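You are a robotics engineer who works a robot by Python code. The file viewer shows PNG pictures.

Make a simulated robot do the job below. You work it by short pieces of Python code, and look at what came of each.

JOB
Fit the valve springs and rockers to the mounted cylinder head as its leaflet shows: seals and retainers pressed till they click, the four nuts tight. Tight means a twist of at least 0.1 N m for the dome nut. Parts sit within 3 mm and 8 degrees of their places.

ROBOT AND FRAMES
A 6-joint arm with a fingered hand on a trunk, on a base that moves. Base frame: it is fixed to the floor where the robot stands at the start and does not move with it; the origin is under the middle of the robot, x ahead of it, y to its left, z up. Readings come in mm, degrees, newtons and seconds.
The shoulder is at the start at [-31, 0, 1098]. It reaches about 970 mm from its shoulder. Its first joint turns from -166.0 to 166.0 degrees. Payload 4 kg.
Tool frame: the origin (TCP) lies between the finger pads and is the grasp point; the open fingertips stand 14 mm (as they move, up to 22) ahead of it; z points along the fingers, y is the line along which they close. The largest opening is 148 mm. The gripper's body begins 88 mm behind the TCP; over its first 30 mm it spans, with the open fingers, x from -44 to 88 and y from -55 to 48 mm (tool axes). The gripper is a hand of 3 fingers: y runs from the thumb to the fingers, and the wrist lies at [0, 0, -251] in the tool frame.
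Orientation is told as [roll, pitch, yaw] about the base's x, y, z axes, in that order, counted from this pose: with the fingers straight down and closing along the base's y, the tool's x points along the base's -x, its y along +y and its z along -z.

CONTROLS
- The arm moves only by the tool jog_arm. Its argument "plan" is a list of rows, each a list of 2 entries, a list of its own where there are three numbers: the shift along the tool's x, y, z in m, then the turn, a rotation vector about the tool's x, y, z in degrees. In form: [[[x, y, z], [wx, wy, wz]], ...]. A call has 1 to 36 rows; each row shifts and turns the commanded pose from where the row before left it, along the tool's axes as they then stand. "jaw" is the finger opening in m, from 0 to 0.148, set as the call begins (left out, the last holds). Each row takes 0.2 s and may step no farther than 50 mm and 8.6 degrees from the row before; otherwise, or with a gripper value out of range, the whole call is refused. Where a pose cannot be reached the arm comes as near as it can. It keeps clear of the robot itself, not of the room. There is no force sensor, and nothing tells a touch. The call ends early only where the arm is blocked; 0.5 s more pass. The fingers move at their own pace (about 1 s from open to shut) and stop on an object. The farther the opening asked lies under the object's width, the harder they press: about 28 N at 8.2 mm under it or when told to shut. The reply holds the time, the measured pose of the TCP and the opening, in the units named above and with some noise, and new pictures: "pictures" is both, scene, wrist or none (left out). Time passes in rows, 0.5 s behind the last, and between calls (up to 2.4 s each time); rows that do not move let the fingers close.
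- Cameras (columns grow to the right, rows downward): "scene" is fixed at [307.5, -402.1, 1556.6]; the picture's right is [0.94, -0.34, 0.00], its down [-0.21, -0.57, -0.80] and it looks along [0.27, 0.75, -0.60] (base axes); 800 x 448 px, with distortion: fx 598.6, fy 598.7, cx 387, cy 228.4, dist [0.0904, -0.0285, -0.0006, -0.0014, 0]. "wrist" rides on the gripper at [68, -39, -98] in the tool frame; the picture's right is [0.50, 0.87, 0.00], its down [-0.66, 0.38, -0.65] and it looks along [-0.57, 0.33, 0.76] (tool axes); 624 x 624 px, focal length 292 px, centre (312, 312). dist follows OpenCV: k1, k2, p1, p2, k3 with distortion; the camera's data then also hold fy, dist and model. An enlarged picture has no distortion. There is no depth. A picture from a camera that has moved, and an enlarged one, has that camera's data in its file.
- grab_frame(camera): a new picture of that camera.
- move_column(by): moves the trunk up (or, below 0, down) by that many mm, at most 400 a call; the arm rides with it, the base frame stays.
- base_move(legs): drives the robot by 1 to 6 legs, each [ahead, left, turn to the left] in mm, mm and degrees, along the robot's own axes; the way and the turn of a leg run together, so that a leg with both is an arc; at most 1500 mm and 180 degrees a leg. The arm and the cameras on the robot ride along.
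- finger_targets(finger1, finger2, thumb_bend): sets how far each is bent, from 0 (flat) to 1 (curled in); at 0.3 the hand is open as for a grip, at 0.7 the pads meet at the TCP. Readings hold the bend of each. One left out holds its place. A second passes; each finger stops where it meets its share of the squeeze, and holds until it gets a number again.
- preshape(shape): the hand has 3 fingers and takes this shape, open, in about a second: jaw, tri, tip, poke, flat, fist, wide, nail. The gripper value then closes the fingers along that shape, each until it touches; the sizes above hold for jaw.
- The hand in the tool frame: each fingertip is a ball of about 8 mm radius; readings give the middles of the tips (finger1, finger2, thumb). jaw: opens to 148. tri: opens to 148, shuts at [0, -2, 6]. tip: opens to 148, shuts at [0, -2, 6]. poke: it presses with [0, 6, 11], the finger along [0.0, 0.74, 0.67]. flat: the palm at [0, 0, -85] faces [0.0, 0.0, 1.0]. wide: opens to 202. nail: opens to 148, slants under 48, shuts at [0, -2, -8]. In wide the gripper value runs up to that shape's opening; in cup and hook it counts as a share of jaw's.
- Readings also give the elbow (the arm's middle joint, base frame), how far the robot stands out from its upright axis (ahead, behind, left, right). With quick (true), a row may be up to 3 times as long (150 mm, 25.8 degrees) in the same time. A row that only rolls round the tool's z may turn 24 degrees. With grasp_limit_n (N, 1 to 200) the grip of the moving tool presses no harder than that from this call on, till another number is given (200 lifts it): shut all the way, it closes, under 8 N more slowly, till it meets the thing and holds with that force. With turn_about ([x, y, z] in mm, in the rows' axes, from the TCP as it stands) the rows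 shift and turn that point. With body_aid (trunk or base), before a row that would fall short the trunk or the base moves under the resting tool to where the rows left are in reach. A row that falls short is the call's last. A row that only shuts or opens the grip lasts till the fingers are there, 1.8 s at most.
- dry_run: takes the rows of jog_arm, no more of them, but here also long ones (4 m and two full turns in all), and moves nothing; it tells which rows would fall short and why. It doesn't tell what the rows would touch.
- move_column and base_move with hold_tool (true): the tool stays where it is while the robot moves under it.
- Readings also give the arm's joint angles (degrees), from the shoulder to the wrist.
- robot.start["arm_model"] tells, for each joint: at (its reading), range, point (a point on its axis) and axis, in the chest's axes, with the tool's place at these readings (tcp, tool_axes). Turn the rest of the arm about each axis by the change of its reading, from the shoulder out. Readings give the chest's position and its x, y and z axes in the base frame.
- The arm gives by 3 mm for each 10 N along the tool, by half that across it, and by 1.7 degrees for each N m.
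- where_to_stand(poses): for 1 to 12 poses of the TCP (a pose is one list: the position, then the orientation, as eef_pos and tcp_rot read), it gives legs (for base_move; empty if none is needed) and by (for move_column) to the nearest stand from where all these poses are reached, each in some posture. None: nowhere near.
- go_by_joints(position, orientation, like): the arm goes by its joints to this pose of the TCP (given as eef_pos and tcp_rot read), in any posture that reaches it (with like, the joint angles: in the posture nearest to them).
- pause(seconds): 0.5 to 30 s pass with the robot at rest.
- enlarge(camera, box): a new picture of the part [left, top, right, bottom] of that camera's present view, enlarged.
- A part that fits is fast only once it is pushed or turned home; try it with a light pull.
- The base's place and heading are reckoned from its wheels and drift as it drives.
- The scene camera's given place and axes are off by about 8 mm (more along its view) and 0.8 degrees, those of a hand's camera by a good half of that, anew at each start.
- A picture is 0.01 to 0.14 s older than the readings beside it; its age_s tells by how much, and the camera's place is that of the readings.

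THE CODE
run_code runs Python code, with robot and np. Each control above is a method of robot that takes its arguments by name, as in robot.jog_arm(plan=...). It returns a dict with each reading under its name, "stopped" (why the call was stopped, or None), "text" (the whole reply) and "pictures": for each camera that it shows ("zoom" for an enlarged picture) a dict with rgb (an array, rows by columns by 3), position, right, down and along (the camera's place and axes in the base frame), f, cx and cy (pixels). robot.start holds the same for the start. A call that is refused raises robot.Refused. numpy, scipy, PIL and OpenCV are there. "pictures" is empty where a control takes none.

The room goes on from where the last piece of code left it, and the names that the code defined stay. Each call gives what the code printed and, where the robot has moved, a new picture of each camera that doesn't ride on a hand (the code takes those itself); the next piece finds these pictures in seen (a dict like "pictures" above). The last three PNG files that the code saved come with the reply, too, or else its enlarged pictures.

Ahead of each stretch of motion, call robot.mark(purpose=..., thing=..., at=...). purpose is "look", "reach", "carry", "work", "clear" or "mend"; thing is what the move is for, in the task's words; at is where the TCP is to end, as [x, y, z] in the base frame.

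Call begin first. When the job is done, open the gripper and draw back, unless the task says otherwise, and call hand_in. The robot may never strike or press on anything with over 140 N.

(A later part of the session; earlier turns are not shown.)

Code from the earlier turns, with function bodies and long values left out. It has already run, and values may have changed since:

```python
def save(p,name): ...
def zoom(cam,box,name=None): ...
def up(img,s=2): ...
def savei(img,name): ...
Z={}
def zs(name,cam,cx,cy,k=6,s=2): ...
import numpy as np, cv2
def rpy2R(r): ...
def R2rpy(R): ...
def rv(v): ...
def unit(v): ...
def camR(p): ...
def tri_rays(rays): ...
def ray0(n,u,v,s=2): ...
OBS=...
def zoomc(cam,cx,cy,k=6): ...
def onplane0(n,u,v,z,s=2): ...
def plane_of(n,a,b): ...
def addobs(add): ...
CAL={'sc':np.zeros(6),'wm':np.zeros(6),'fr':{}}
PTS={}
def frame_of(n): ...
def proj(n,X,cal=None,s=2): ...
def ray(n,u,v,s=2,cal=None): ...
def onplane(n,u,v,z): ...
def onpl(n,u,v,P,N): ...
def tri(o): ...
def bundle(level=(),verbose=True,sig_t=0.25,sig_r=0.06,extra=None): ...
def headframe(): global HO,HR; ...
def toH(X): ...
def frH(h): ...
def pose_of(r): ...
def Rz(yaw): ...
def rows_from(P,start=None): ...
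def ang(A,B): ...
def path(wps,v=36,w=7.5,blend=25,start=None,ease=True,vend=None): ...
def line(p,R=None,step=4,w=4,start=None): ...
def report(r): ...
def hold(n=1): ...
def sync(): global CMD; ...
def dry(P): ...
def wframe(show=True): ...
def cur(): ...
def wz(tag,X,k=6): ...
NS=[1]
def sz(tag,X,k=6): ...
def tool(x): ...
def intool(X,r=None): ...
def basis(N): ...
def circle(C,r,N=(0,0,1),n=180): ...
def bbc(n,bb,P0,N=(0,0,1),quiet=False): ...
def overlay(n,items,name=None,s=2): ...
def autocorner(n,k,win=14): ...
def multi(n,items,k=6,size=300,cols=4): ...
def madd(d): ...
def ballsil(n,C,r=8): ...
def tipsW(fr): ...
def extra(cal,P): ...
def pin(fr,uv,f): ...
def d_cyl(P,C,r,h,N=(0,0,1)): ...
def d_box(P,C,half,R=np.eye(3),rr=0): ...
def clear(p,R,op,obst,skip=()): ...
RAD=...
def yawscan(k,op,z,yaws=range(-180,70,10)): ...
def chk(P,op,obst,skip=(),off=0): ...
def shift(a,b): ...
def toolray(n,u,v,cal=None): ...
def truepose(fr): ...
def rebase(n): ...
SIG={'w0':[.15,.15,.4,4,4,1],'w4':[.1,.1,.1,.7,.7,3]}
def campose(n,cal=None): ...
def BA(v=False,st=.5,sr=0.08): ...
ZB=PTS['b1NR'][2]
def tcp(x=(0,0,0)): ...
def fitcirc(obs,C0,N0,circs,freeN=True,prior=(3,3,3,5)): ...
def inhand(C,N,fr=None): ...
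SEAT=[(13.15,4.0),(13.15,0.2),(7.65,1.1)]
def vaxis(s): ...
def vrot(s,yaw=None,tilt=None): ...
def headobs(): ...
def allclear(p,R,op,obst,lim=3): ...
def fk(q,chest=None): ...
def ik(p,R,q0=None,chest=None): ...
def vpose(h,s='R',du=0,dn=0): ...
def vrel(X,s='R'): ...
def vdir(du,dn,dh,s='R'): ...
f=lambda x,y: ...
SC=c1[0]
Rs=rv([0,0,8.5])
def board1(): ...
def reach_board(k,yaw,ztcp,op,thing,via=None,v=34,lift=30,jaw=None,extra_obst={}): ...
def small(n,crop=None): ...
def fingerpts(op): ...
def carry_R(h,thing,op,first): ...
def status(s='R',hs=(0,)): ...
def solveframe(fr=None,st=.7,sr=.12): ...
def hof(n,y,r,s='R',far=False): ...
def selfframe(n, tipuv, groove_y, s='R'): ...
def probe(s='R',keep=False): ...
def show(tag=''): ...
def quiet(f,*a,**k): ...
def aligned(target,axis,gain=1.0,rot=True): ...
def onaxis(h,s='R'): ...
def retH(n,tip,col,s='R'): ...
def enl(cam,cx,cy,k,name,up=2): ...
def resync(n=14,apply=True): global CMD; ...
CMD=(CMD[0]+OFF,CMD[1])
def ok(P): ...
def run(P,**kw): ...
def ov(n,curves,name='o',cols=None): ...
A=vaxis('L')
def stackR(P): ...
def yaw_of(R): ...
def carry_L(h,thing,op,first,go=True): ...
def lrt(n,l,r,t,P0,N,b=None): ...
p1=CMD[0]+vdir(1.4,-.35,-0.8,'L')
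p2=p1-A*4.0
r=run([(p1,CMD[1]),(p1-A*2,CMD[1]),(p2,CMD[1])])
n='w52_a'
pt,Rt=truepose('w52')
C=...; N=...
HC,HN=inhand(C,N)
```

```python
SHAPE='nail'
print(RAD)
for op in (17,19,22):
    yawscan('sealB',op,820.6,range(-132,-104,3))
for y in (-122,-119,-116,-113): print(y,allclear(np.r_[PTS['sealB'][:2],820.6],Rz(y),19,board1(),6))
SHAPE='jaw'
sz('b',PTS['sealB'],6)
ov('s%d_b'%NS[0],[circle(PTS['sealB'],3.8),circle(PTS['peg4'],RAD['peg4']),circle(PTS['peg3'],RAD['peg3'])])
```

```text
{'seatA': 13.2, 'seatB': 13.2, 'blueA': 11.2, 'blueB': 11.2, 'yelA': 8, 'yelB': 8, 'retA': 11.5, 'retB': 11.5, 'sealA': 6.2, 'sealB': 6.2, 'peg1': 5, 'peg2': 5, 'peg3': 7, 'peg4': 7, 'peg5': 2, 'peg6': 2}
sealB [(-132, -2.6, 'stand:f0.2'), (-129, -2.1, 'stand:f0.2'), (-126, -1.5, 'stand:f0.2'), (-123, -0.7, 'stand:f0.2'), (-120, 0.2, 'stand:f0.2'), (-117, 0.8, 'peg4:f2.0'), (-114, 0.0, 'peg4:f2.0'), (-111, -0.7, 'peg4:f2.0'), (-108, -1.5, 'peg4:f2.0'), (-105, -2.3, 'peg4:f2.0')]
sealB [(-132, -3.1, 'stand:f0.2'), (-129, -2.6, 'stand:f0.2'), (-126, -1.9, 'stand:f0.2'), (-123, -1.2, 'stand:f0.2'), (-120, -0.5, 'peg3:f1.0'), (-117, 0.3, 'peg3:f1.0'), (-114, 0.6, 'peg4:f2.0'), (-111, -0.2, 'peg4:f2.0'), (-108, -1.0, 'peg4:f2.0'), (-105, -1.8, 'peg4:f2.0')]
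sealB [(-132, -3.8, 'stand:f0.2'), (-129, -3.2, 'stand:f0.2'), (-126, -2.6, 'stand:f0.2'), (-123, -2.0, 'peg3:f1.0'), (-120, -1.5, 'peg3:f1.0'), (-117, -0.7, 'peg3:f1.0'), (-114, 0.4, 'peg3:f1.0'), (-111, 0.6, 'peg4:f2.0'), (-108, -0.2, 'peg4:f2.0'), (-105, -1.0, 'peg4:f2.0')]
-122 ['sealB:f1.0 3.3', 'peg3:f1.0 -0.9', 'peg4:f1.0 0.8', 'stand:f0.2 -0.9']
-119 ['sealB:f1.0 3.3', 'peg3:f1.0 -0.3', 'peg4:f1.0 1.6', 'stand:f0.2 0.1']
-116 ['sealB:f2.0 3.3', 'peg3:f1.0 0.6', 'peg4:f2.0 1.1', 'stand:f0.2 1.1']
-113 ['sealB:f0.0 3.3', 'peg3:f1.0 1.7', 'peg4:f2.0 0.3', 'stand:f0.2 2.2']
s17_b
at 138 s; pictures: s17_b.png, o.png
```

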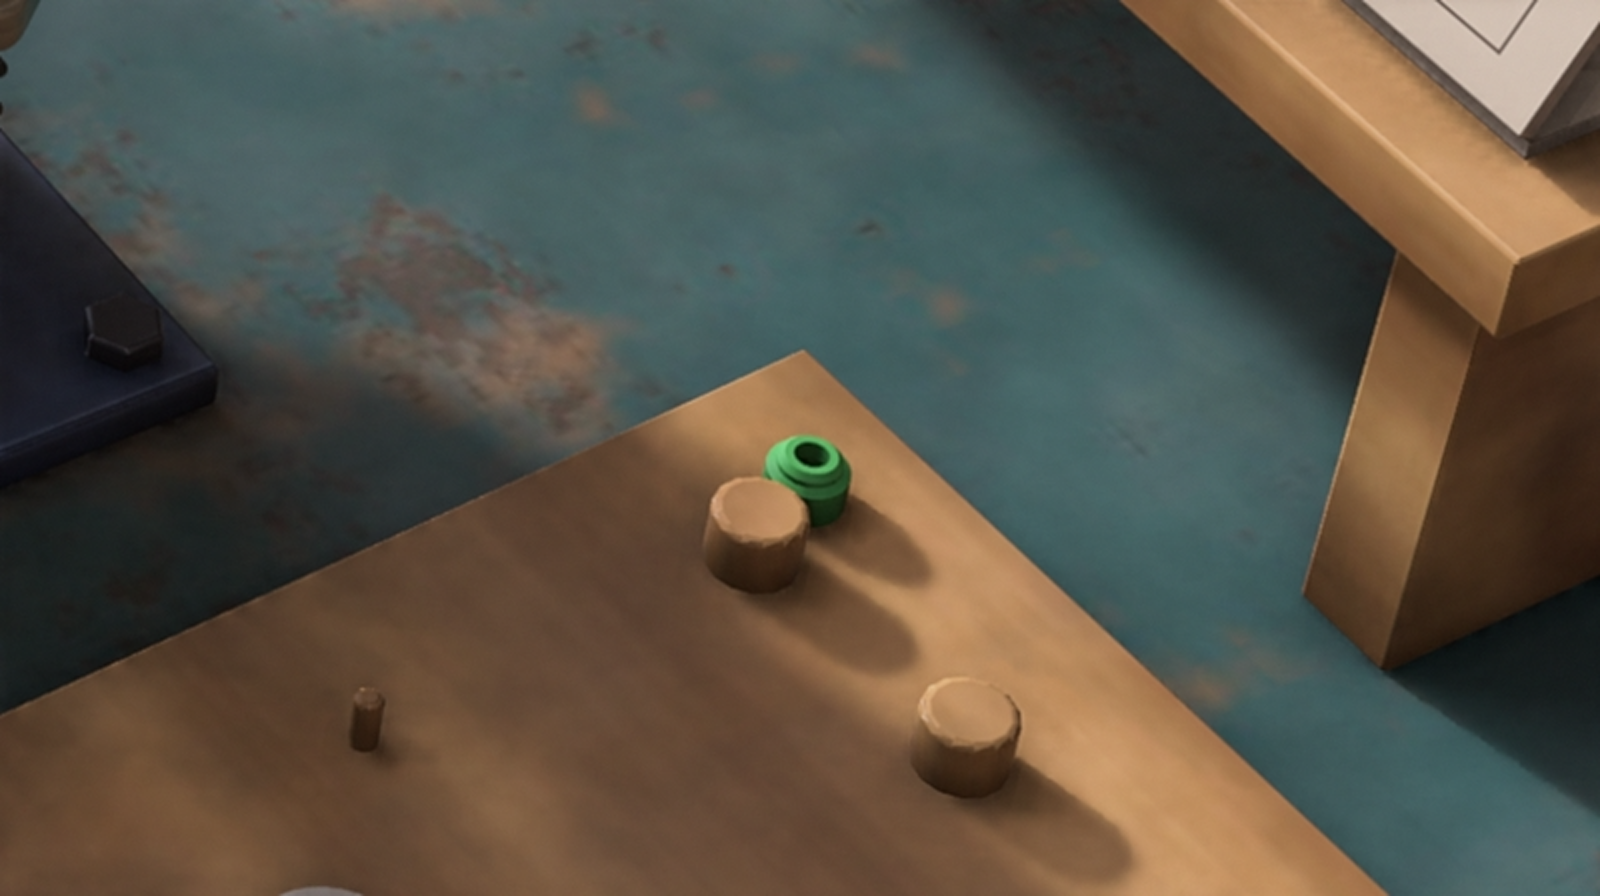

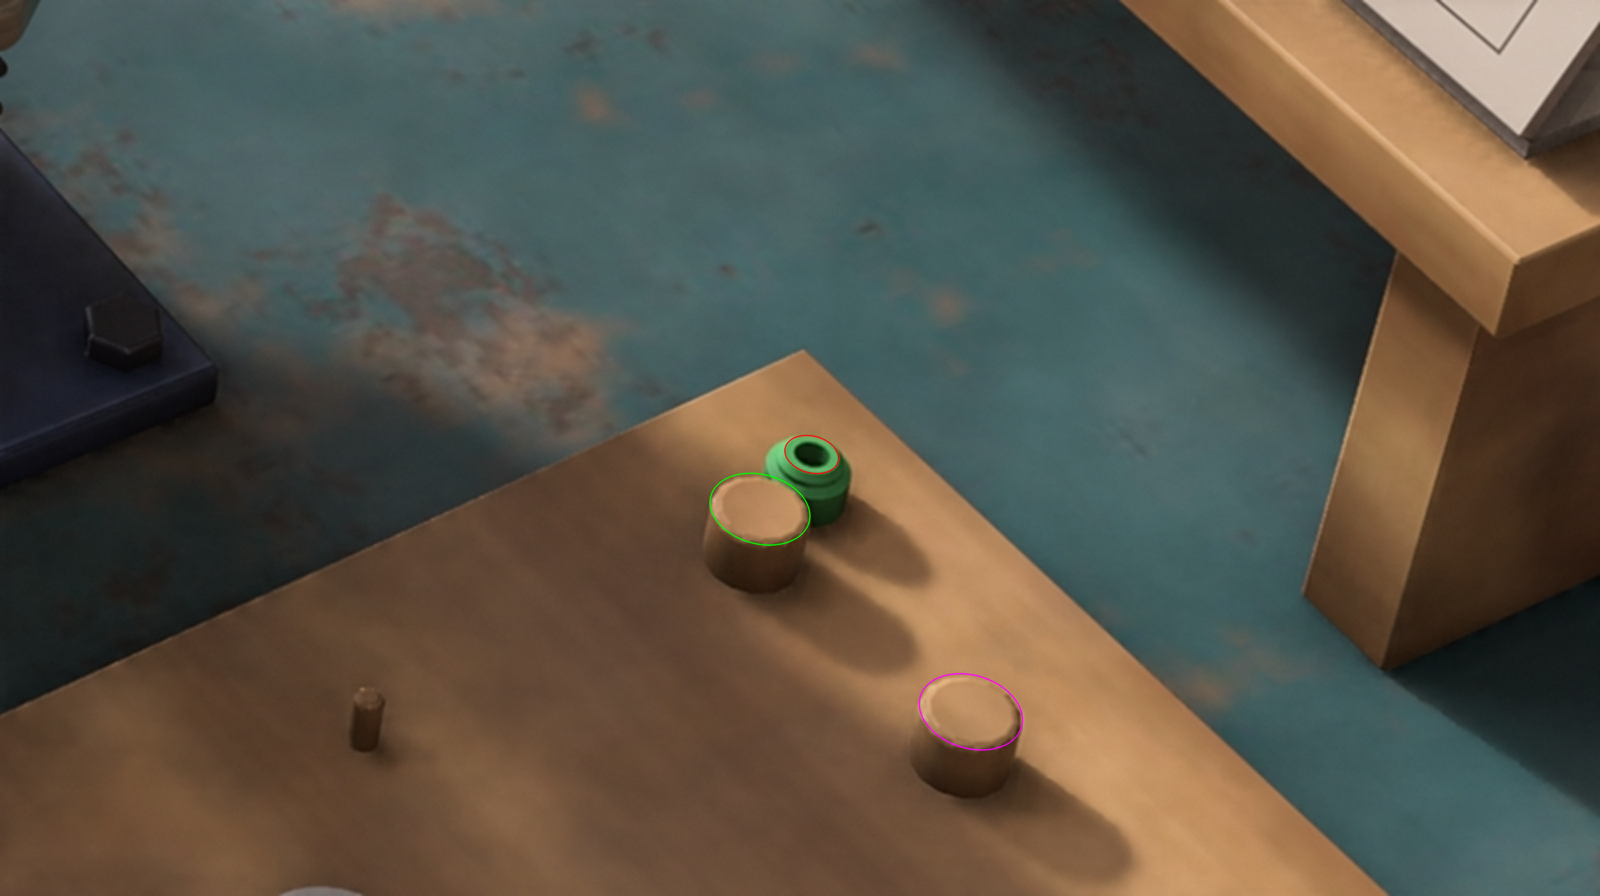

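```python
SHAPE='nail'
ob=board1(); res=[]
S=np.r_[PTS['sealB'][:2],ZB]
for yaw in (-121,-118,-115,-112):
  for off in (1.5,2.5):
    for az in (31,50):
      for tl in (0,2,3.5):
        for ta in ((150,180) if tl else (0,)):
            p_=S+[off*np.cos(np.radians(az)),off*np.sin(np.radians(az)),1.8]
            R_=rv(tl*np.array([-np.sin(np.radians(ta)),np.cos(np.radians(ta)),0]))@Rz(yaw)
            c1=clear(p_,R_,19,ob); c2_=clear(p_,R_,7,ob,['sealB'])
            res.append((min(c1[0],c2_[0]),yaw,off,az,tl,ta,c1,c2_))
res.sort(reverse=True)
for x in res[:8]: print(x)
print([x for x in res if x[4]==0][:2]); print([x for x in res if x[4]==2][:2])
SHAPE='jaw'
```

```text
(0.6, -115, 2.5, 50, 3.5, 180, (1.5, 'stand:f0.2'), (0.6, 'peg4:f2.0'))
(0.6, -115, 2.5, 50, 3.5, 150, (1.2, 'stand:f0.2'), (0.6, 'peg4:f1.0'))
(0.4, -115, 2.5, 50, 2, 180, (0.4, 'stand:f0.2'), (0.6, 'peg4:f2.0'))
(0.4, -115, 2.5, 31, 3.5, 150, (0.8, 'stand:f0.2'), (0.4, 'peg4:f2.0'))
(0.3, -115, 2.5, 50, 2, 150, (0.3, 'stand:f0.2'), (0.8, 'peg4:f2.0'))
(0.2, -112, 2.5, 50, 3.5, 150, (1.6, 'sealB:f1.0'), (0.2, 'peg4:f2.0'))
(0.2, -112, 2.5, 50, 2, 150, (1.6, 'stand:f0.2'), (0.2, 'peg4:f2.0'))
(0.1, -112, 2.5, 50, 0, 0, (0.6, 'stand:f0.2'), (0.1, 'peg4:f2.0'))
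[(0.1, -112, 2.5, 50, 0, 0, (0.6, 'stand:f0.2'), (0.1, 'peg4:f2.0')), (-0.2, -115, 1.5, 50, 0, 0, (0.1, 'stand:f0.2'), (-0.2, 'peg4:f2.0'))]
[(0.4, -115, 2.5, 50, 2, 180, (0.4, 'stand:f0.2'), (0.6, 'peg4:f2.0')), (0.3, -115, 2.5, 50, 2, 150, (0.3, 'stand:f0.2'), (0.8, 'peg4:f2.0'))]
at 138 s; pictures: none, as the robot has not moved
```

```python
pb=CMD[0]+A*62
for op in (24,60,100,148): print(op,clear(pb,CMD[1],op,{**headobs(),'stackR':stackR}))
print(allclear(CMD[0],CMD[1],24,headobs()))
robot.mark(purpose='clear',thing='spring seat',at=pb.tolist())
P=hold(3)+line(CMD[0]+A*5,CMD[1],step=5); P+=path([(pb,CMD[1])],v=20,start=P[-1])
r=run(P,jaw=0.024); print(r['fingertips']); wframe(False); wz('a',PTS['stepL'],6)
multi('wrist',[(k,PTS[k]) for k in ['studNL','studFL','studNR','studFR','earNL','star','stemL']])
```

```text
24 (25.7, 'towerFL:f0.0')
60 (28.5, 'studFL:f1.0')
100 (38.3, 'studFL:f1.0')
148 (47.0, 'rim:f3.0')
['towerFL:f0.0 1.3', 'footFL:f0.0 0.8', 'cradleFL:f1.0 0.7', 'rim:f0.0 0.9']
t 140.9 pos [615.2 402.4 991.5] rot [12.8, -21.2, -113.8] grip 23.6 | meas-cmd (tool) [-2.3  -1.77  0.09] [ 0.13  0.14 -0.18] stopped None
[[18.6, 9.3, 6.5], [-18.3, 9.8, 6.3], [-0.4, -19.8, 5.2]]
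frame w53
at 141 s; pictures: scene, w53_a.png, multi.png
```

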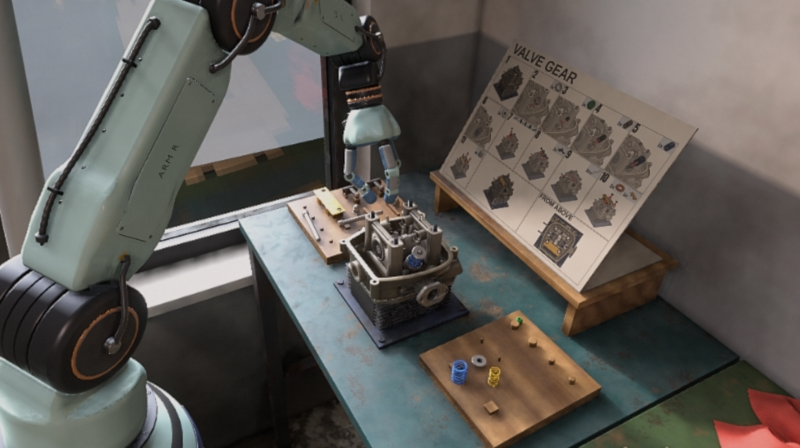

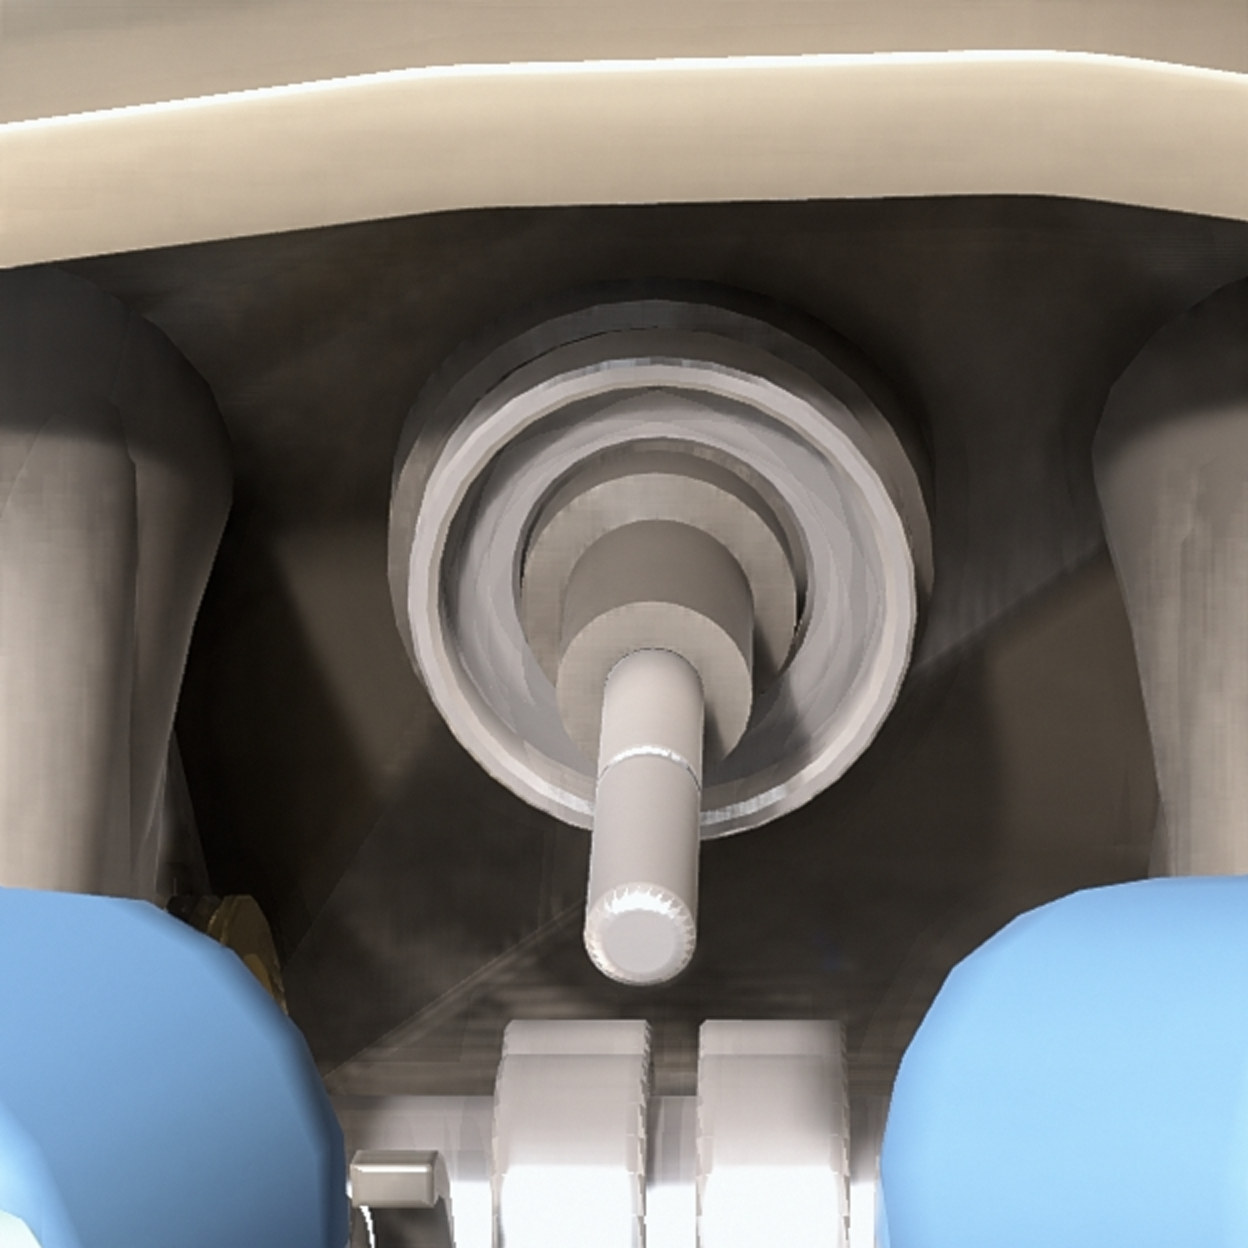

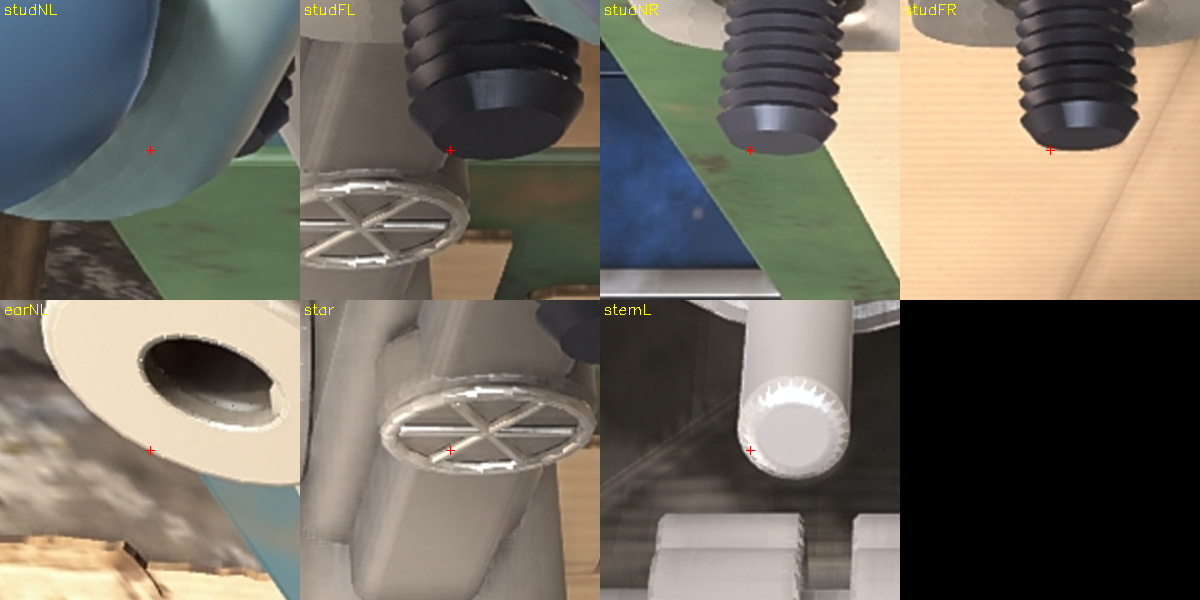

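```python
madd({'studFL':(498,133),'studNR':(777,142),'studFR':(1079,137),'star':(488,430),'stemL':(793,434),'earNL':(213,382)})
tag,x0,y0=multi.off['earNL']
print(OBS['earNL'])
for k,uv in {'w50':(156,371),'w51':(183,364),'w52':(194,361)}.items(): OBS['earNL'][k+'_mearNL']=(uv[0]+x0,uv[1]+y0)
for k in list(OBS['earNL']):
    if not k.startswith('w5'): del OBS['earNL'][k]
SIG[cur()]=[.3,.3,.3,2,2,2]
padL_h=toH(PTS['padL'])
BA(); print(CAL['wm'],CAL['sc'],HO)
for k in ['studNR','studNL','studFR','studFL','stemR','stemL','earNL','earNR','padR']: print(k,toH(PTS[k]))
for k in ['w50','w51','w52','w53']: print(k,CAL['fr'][k])
for nm,bb in [('padL',(443,800,346)),('stepL',(526,718,447)),('guideL',(546,684,541))]:
    C,rad=lrt('w50_v',*bb,PTS[nm],A); print(nm,vrel(C,'L'),rad)
print(vrel(PTS['stemL'],'L'), vrel(lrt('w53_a',556,753,601,PTS['guideL'],A)[0],'L'), vrel(lrt('w51_a',530,745,644,PTS['guideL'],A)[0],'L'))
```

```text
{'s0_head': (123, 403), 'w0_head': (1113, 662), 'w53_mearNL': (687, 555)}
cost 177.4 n 382
sc [ 0.18  1.   -0.82  3.86 -6.64  9.83] [0.09 0.1  0.06 1.58 1.56 1.34]
wm [ 0.19  0.36  0.05  5.93  0.25 -0.32] [0.05 0.08 0.06 0.21 0.3  0.41]
w50 [-0.04 -0.02  0.02  1.05  0.24  0.65]
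w51 [-0.03  0.04  0.13 -0.89 -0.78 -0.44]
w52 [ 0.08 -0.08  0.17 -1.1  -0.32  0.37]
w53 [ 0.03 -0.12  0.17 -2.33 -0.24  0.42]
head [626.68 332.3  983.31] 8.427784110265659
[ 0.19  0.36  0.05  5.93  0.25 -0.32] [ 0.18  1.   -0.82  3.86 -6.64  9.83] [626.68 332.3  983.31]
studNR [-37.03 -40.03  -0.04]
studNL [-37.15  40.13  -0.1 ]
studFR [ 37.14 -40.12   0.12]
studFL [37.04 40.02  0.02]
stemR [  0.19 -55.38 -30.44]
stemL [  0.01  55.71 -30.29]
earNL [-83.44  56.49 -57.19]
earNR [-84.68 -59.83 -57.55]
padR [  0.14 -39.62 -65.15]
w50 [-0.04 -0.02  0.02  1.05  0.24  0.65]
w51 [-0.03  0.04  0.13 -0.89 -0.78 -0.44]
w52 [ 0.08 -0.08  0.17 -1.1  -0.32  0.37]
w53 [ 0.03 -0.12  0.17 -2.33 -0.24  0.42]
padL [ 0.28 -0.71  0.  ] 13.368401783522813
stepL [ 0.42 -1.03  3.5 ] 7.078837531127223
guideL [ 0.21 -0.68 13.35] 4.874876518969126
[ 0.09 -0.54 38.27] [ 0.18 -0.56 13.35] [ 0.17 -0.63 13.35]
at 141 s; pictures: none, as the robot has not moved
```

```python
PTS['padL']=PTS['padL']+vdir(.2,-.62,0,'L'); PTS['stepL']=onaxis(3.5,'L'); PTS['guideL']=onaxis(13.35,'L'); Rv=vrot('L'); A=vaxis('L')
print(vrel(PTS['stemL'],'L'))
S=np.r_[PTS['sealB'][:2],ZB]
gS=S+[2.5*np.cos(np.radians(45)),2.5*np.sin(np.radians(45)),1.8]
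RS=rv(3.5*np.array([-np.sin(np.radians(170)),np.cos(np.radians(170)),0]))@Rz(-115)
SHAPE='nail'
hv=gS+[-1,0,14]
P=path([(np.array([640,370,1010.]),vrot('L',-121,17)),(np.array([712,275,1003.]),vrot('L',-123,5)),(hv+[-22,4,75],RS),(hv+[-4,0,14],RS)],v=36,blend=25); P+=line(hv,RS,step=7,start=P[-1])
ob={**headobs(),**board1(),'stackR':stackR}
print(chk(P[:5],148,ob),chk(P[:6],60,ob),chk(P,19,ob)); dry(P)
for p_,R_ in P: print(p_.round(0),clear(p_,R_,19,ob))
```

```text
[-0.11  0.08 38.27]
rows 5 least clearance (1.0, 'studNL:f2.0', 3)
rows 6 least clearance (-0.6, 'studFR:f2.0', 5)
rows 15 least clearance (-2.0, 'stand:f0.1', 14)
1.0 -0.6 -2.0
every row is in reach
[624. 395. 996.] (29.5, 'studFL:f0.0')
[ 640.  370. 1007.] (21.3, 'studFL:f0.0')
[ 660.  344. 1008.] (30.7, 'studFL:f0.0')
[ 681.  316. 1006.] (27.5, 'studFR:f1.0')
[ 701.  289. 1004.] (21.5, 'studFR:f2.0')
[719. 266. 991.] (17.4, 'studFR:f2.0')
[735. 246. 968.] (23.5, 'studFR:f2.1')
[750. 227. 944.] (33.6, 'towerFR:f2.1')
[764. 208. 920.] (41.3, 'rim:f2.1')
[776. 198. 891.] (31.0, 'stand:f0.1')
[785. 196. 861.] (8.7, 'stand:f0.1')
[789. 195. 849.] (1.9, 'stand:f0.1')
[790. 195. 845.] (0.6, 'stand:f0.1')
[791. 195. 840.] (-0.7, 'stand:f0.1')
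[793. 195. 835.] (-2.0, 'stand:f0.1')
at 141 s; pictures: scene
```

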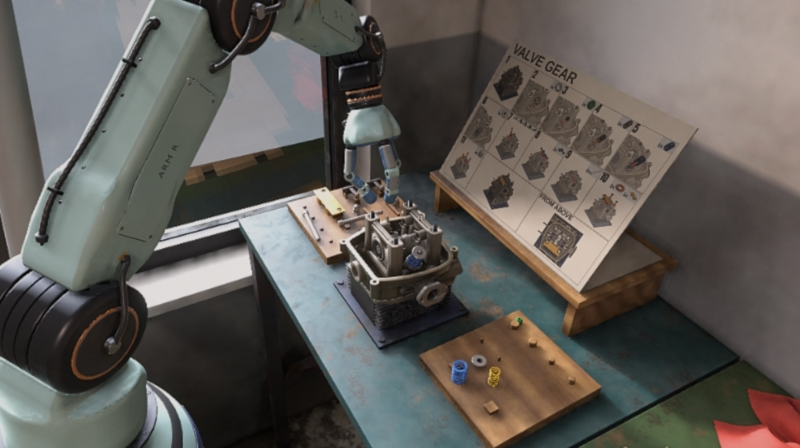

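```python
ob=board1(); ob={k:v for k,v in ob.items() if k in('sealB','peg3','peg4','stand','leaflet','standleg')}
def Rt_(yaw,tl,ta): return rv(tl*np.array([-np.sin(np.radians(ta)),np.cos(np.radians(ta)),0]))@Rz(yaw)
def clr(p_,R_,op,ob,skip=()):
    Q,RR=fingerpts(op); Q=p_+Q@R_.T; d={k:(f(Q)-RR).min() for k,f in ob.items() if k not in skip}
    return d,(Q[:,2]-RR-ZB).min()
from scipy.optimize import minimize
for op in (16,19):
  for dz in (1.8,4,7,10,14,20,30):
    def f(x):
        d,b=clr(S+[x[0],x[1],dz],Rt_(x[2],x[3],x[4]),op,ob); d['sealB']+=0
        v=np.array([min(x_,4) for x_ in d.values()]+[b+1.5]); return np.log(np.exp(-2*v).sum())/2+.004*x[3]**2
    s=minimize(f,[1,1.5,-114,6,170],method='Nelder-Mead',options=dict(maxfev=500,initial_simplex=np.array([1,1.5,-114,6,170])+np.vstack([np.zeros(5),np.diag([1.5,1.5,3,3,15])])))
    d,b=clr(S+[s.x[0],s.x[1],dz],Rt_(*s.x[2:]),op,ob); print(op,dz,s.x.round(1),{k:round(v,1) for k,v in d.items() if v<5},round(b,1))
```

```text
16 1.8 [   1.4    0.4 -117.9    4.8  163.1] {'sealB': np.float64(1.4), 'peg3': np.float64(2.9), 'peg4': np.float64(1.4), 'stand': np.float64(2.2)} 1.0
16 4 [   1.3    0.6 -116.9    7.4  132.9] {'sealB': np.float64(1.9), 'peg4': np.float64(1.8), 'stand': np.float64(2.4)} 2.5
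16 7 [  -1.5    1.7 -111.4   10.5   93.9] {'sealB': np.float64(3.3), 'peg4': np.float64(3.3), 'stand': np.float64(4.0)} 5.7
16 10 [  -1.9    2.4 -106.8   -0.   178.5] {'sealB': np.float64(4.1), 'peg4': np.float64(4.1), 'stand': np.float64(4.4)} 10.5
16 14 [  -3.7    4.1 -103.2   -0.   169.4] {} 14.5
16 20 [  -3.7    4.1 -103.2   -0.   169.4] {} 20.5
16 30 [  -2.6    2.6 -103.6   -0.   172.4] {} 30.5
19 1.8 [   0.3    1.  -114.2    3.5  144.2] {'sealB': np.float64(2.2), 'peg3': np.float64(3.5), 'peg4': np.float64(2.0), 'stand': np.float64(2.7)} 1.2
19 4 [   0.6    1.2 -114.     7.4  130.4] {'sealB': np.float64(2.7), 'peg4': np.float64(2.5), 'stand': np.float64(3.3)} 2.4
19 7 [  -1.2    2.1 -109.9    5.9  108.2] {'sealB': np.float64(3.7), 'peg4': np.float64(3.5), 'stand': np.float64(4.0)} 6.3
19 10 [  -2.6    2.4 -104.9    0.   191.6] {'sealB': np.float64(4.9), 'peg4': np.float64(4.5)} 10.5
19 14 [  -3.9    1.  -106.1   -0.   194.1] {'stand': np.float64(4.9)} 14.5
19 20 [  -3.9    1.  -106.1   -0.   194.1] {'stand': np.float64(4.7)} 20.5
19 30 [  -3.9    1.  -106.1   -0.   194.1] {'stand': np.float64(4.7)} 30.5
at 141 s; pictures: none, as the robot has not moved
```

```python
hv=S+[-3.5,2,13]; RH=Rz(-106.5)
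P=path([(np.array([632,385,1018.]),vrot('L',-120,19)),(np.array([712,280,1012.]),vrot('L',-117,5)),(hv+[-22,4,75],RH),(hv+[-2,0,14],RH)],v=36,blend=25); P+=line(hv,RH,step=7,start=P[-1])
ob={**headobs(),**board1(),'stackR':stackR}
print(chk(P[:4],148,ob),chk(P[:6],60,ob),chk(P,19,ob))
robot.mark(purpose='reach',thing='valve seal',at=(S+[1,1,1.8]).tolist())
LAST=robot.preshape(shape='nail'); SHAPE='nail'
r=run(P,jaw=0.019); print(r['fingertips']); wframe(True)
wz('a',PTS['sealB'],3)
multi('wrist',[(k,PTS[k]) for k in ['sealB','peg4','peg3','b1FL']])
```

```text
rows 4 least clearance (9.2, 'studNL:f2.0', 3)
rows 6 least clearance (6.4, 'studFR:f2.0', 5)
rows 15 least clearance (4.3, 'stand:f0.1', 14)
9.2 6.4 4.3
t 145.4 pos [786.  193.5 832.8] rot [-0.1, -0.3, -106.4] grip 18.6 | meas-cmd (tool) [-2.78 -1.85 -0.19] [ 0.1 -0.3 -0.1] stopped None
[[15.8, 8.9, -7.6], [-15.1, 9.3, -8.4], [0.8, -17.2, -8.3]]
frame w54
at 145 s; pictures: scene, w54.png, w54_a.png, multi.png
```

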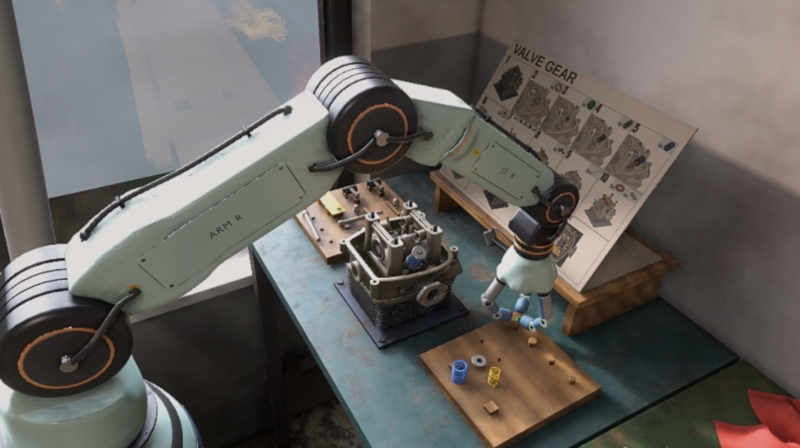

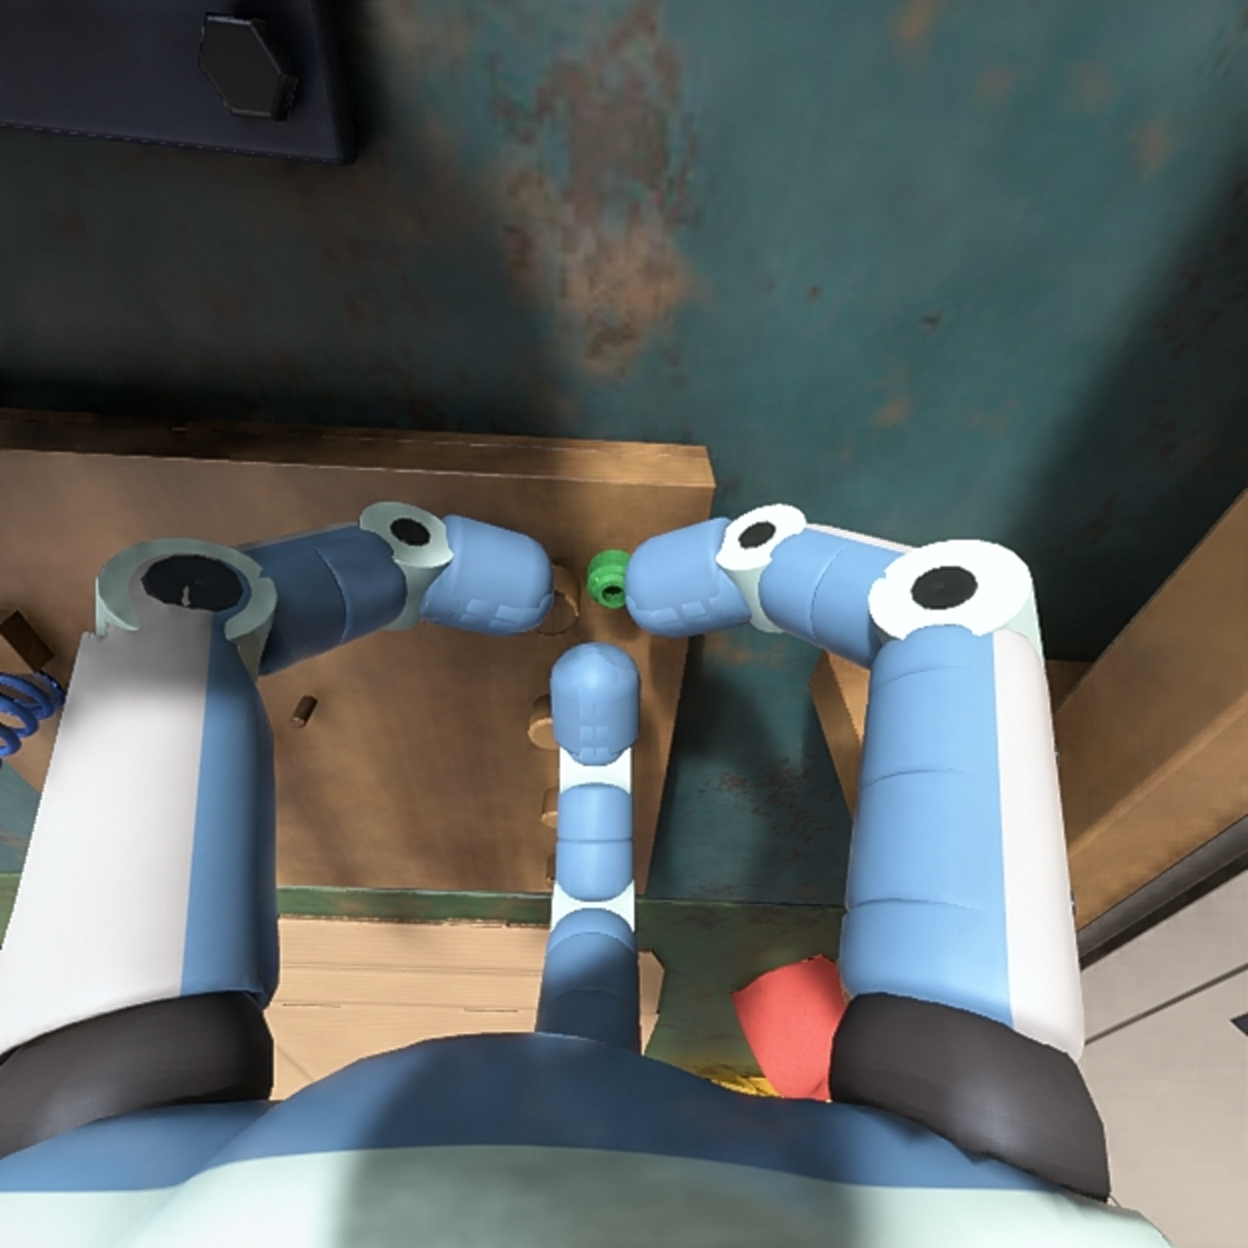

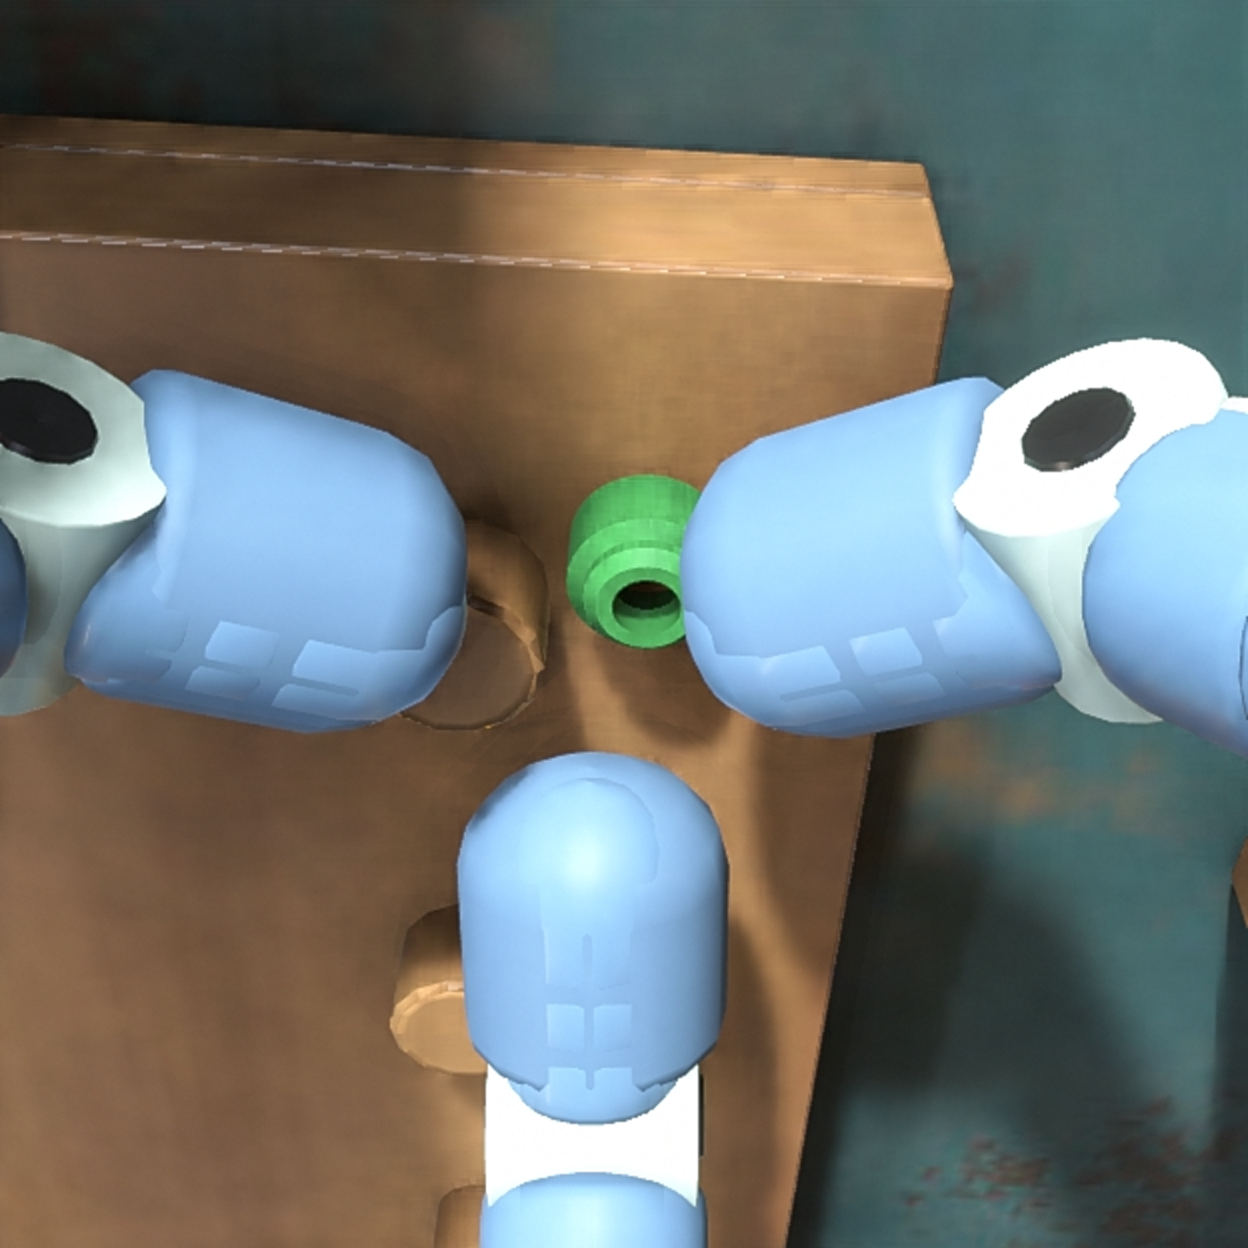

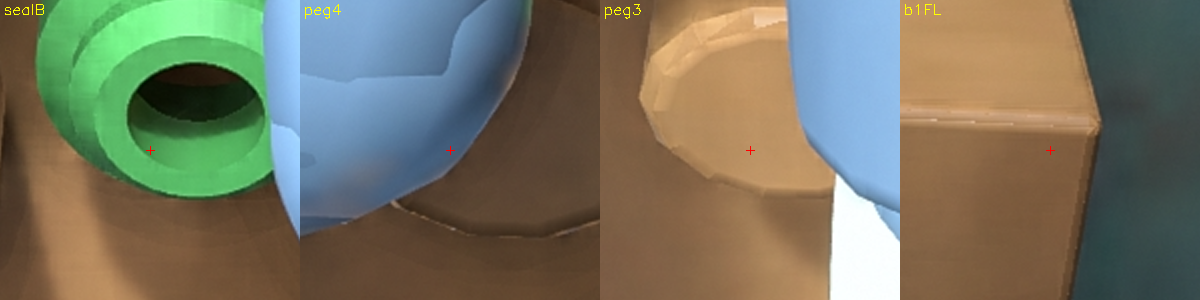

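```python
madd({'sealB':(196,117),'b1FL':(1097,126)})
SIG[cur()]=[.1,.1,.1,2.5,2.5,.7]; solveframe()
pt,Rt=truepose(cur()); print(pt-CMD[0], pt-S)
ov(cur(),[np.array([SC+Rs@[0,t,-16] for t in range(0,300,10)]),np.array([SC+Rs@[0,t,0] for t in range(0,300,10)]),circle(PTS['peg4'],7),circle(PTS['peg3'],7)]+[circle(q,r_,Z[cur()]['along']) for q,r_ in zip((pt+fingerpts(19)[0]@Rt.T)[[0,12,24,36,48,60,72,84,96]],fingerpts(19)[1][[0,12,24,36,48,60,72,84,96]])])
```

```text
w54 [-0.05  0.03  0.07 -1.62 -0.64  1.39] res px [ 1.  3. -1. -2.]
[-1.58 -0.71  1.45] [-5.08  1.29 14.45]
at 145 s; pictures: o.png
```

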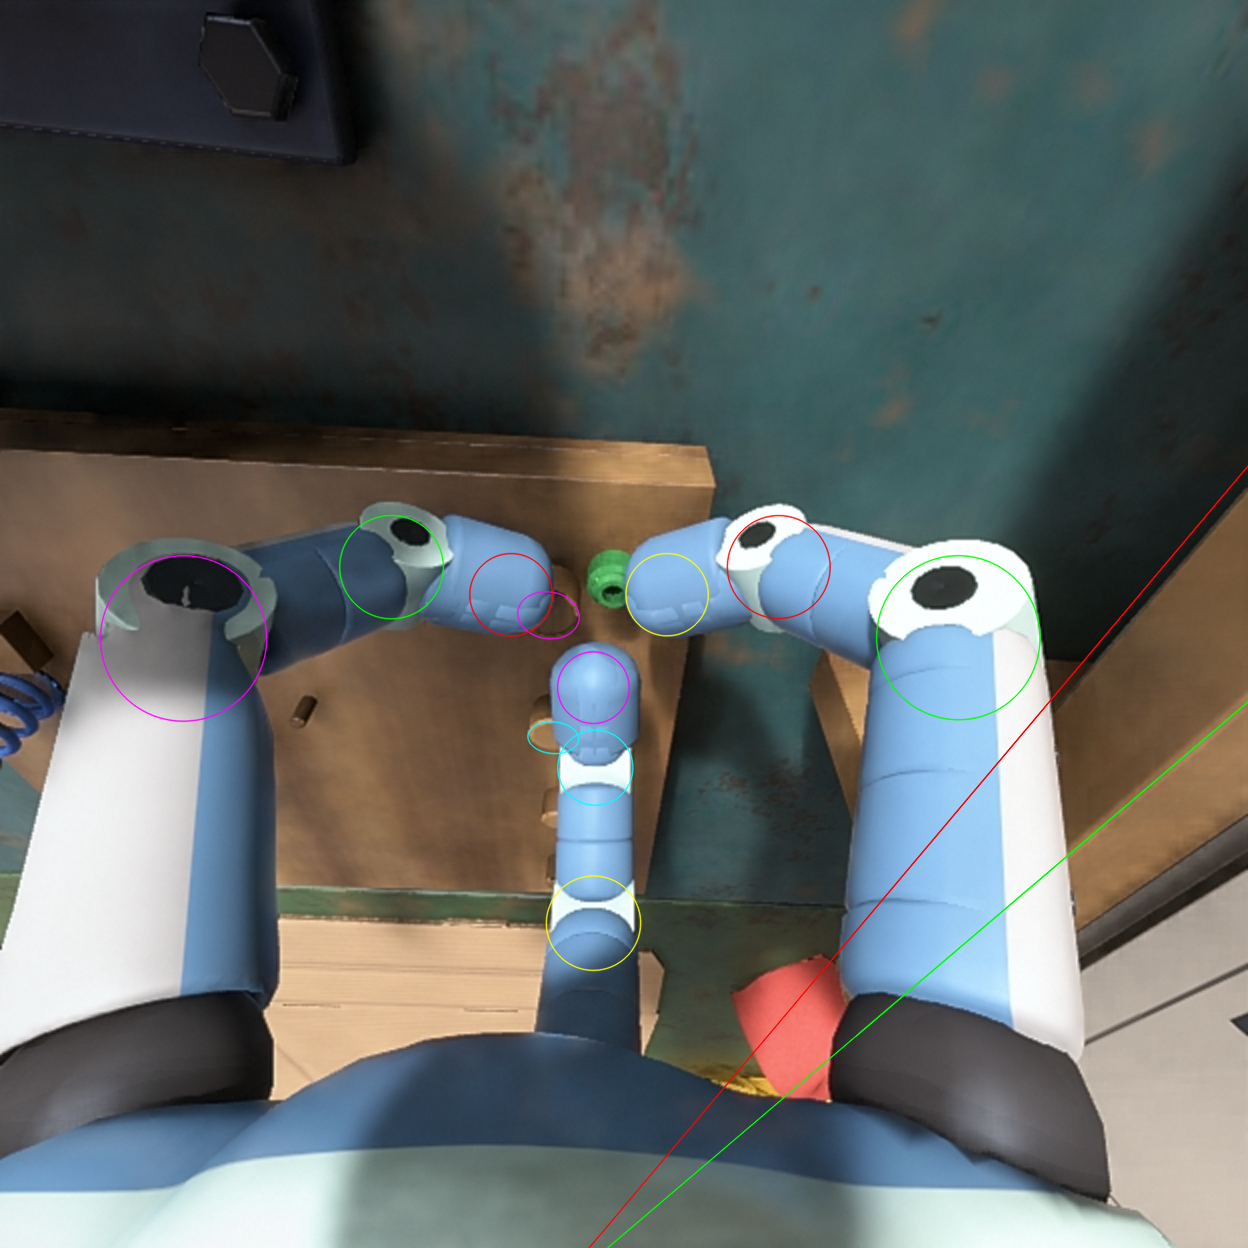

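```python
e=np.array([-1.7,-1.2,0.7])
P=[(S+[-2.3,2,10.5]-e,Rt_(-107.5,1.5,120)),(S+[-1,1.9,7]-e,Rt_(-110.5,4.5,120)),(S+[.5,1.3,4]-e,Rt_(-114,5,135)),(S+[1.0,1.1,1.8]-e,Rt_(-114.8,3.5,145))]
print(chk(P,19,ob,off=e))
r=run(P); print(r['fingertips']); wframe(False); wz('a',PTS['sealB'],4)
multi('wrist',[(k,PTS[k]) for k in ['sealB','b1FL']])
```

```text
rows 4 least clearance (1.8, 'stand:f0.2', 3)
1.8
t 146.4 pos [794.1 194.8 821.2] rot [3.6, -0.8, -115.0] grip 18.8 | meas-cmd (tool) [-1.32 -0.1  -0.48] [-0.15 -0.19  0.17] stopped None
[[15.8, 8.9, -7.6], [-15.1, 9.3, -8.4], [0.8, -17.2, -8.3]]
frame w55
at 146 s; pictures: scene, w55_a.png, multi.png
```

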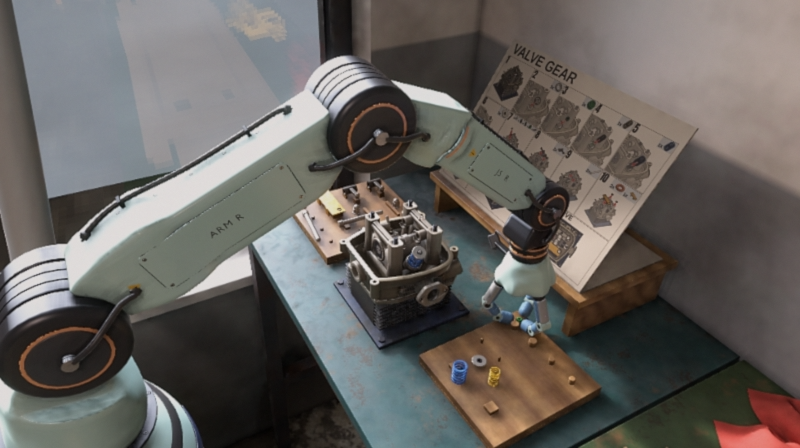

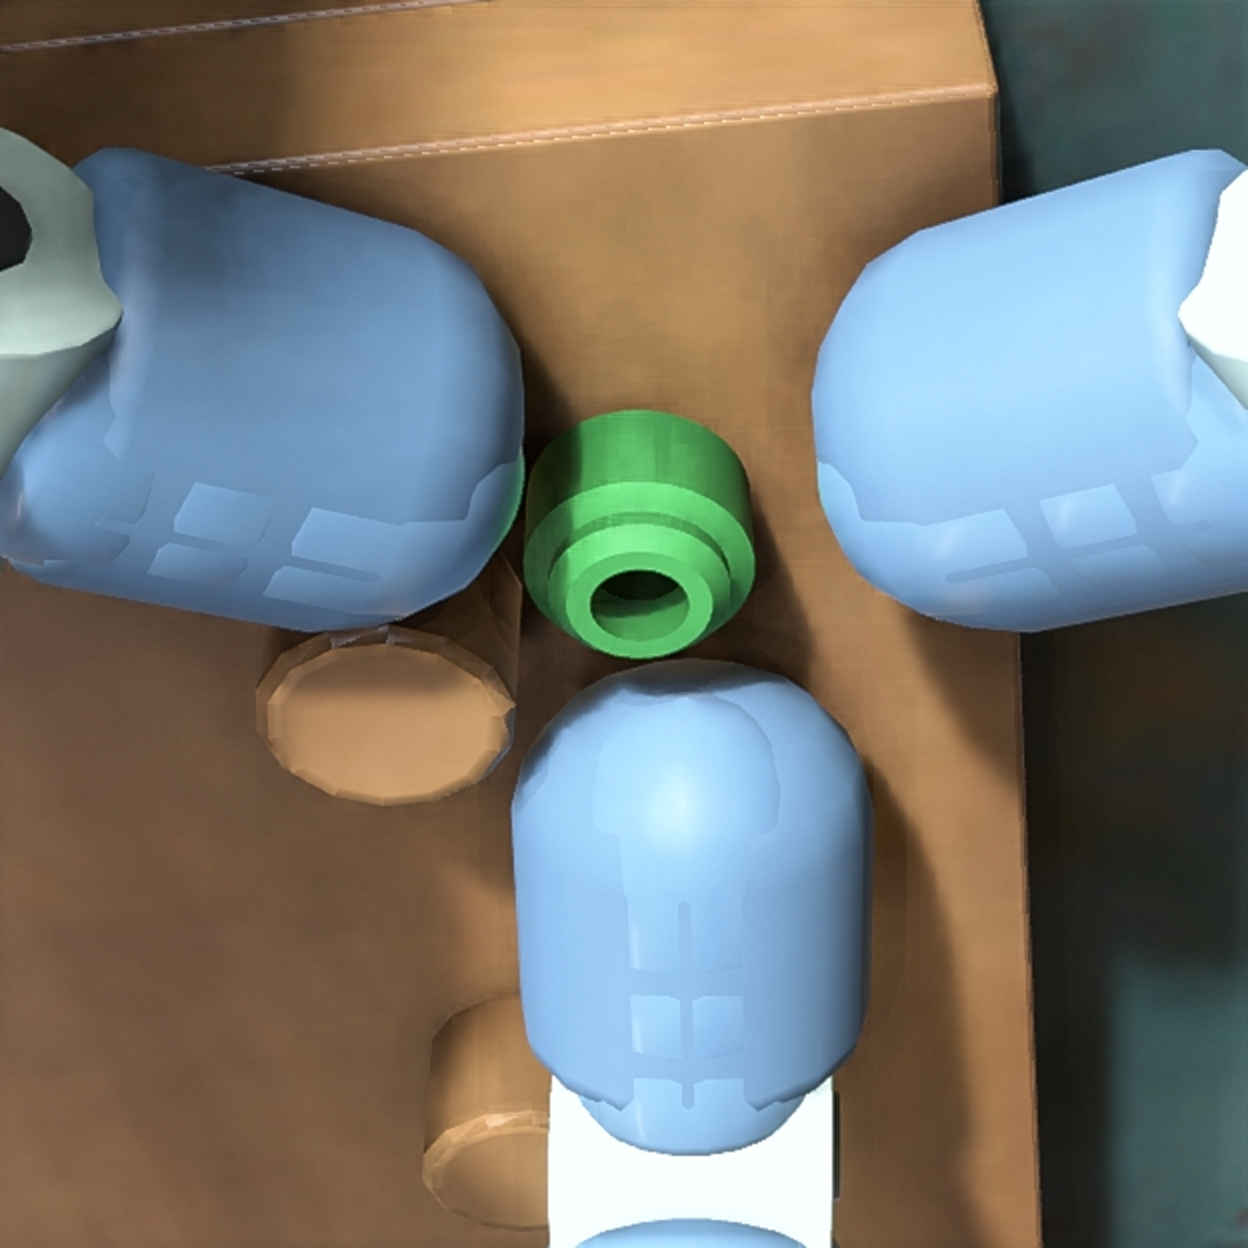

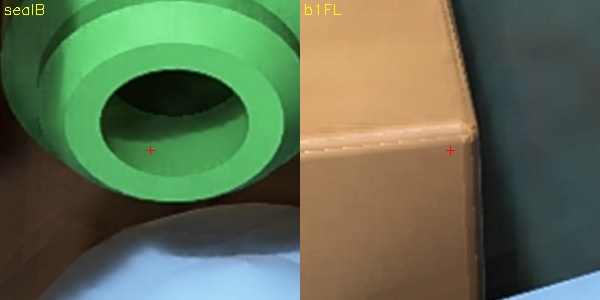

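```python
madd({'sealB':(174,123),'b1FL':(472,134)})
SIG[cur()]=[.1,.1,.1,2.5,2.5,.7]; solveframe()
pt,Rt=truepose(cur()); print(pt-CMD[0], pt-S)
tgt=S[:2]+2.3*np.array([np.cos(np.radians(38)),np.sin(np.radians(38))]); d=np.r_[tgt-pt[:2],0]; print(d)
r=run([(CMD[0]+d,CMD[1])]*1+[(CMD[0]+d,CMD[1])],jaw=0.0,grasp_limit_n=5); print(r['fingertips']); wframe(False); wz('a',tcp([0,0,-2]),5)
```

```text
w55 [-0.05  0.03  0.05 -0.87  0.28  1.51] res px [ 1.  2. -1. -1.]
[-0.85  0.21  1.58] [1.85 2.51 2.68]
[-0.04 -1.09  0.  ]
t 147.2 pos [794.8 195.  821.9] rot [3.6, -0.7, -114.9] grip 7.4 | meas-cmd (tool) [ 0.16  0.07 -1.19] [-0.15 -0.09  0.08] stopped None
[[9.2, 4.3, -6.9], [-11.9, 5.9, -7.6], [0.4, -13.2, -8.0]]
frame w56
at 147 s; pictures: scene, w56_a.png
```

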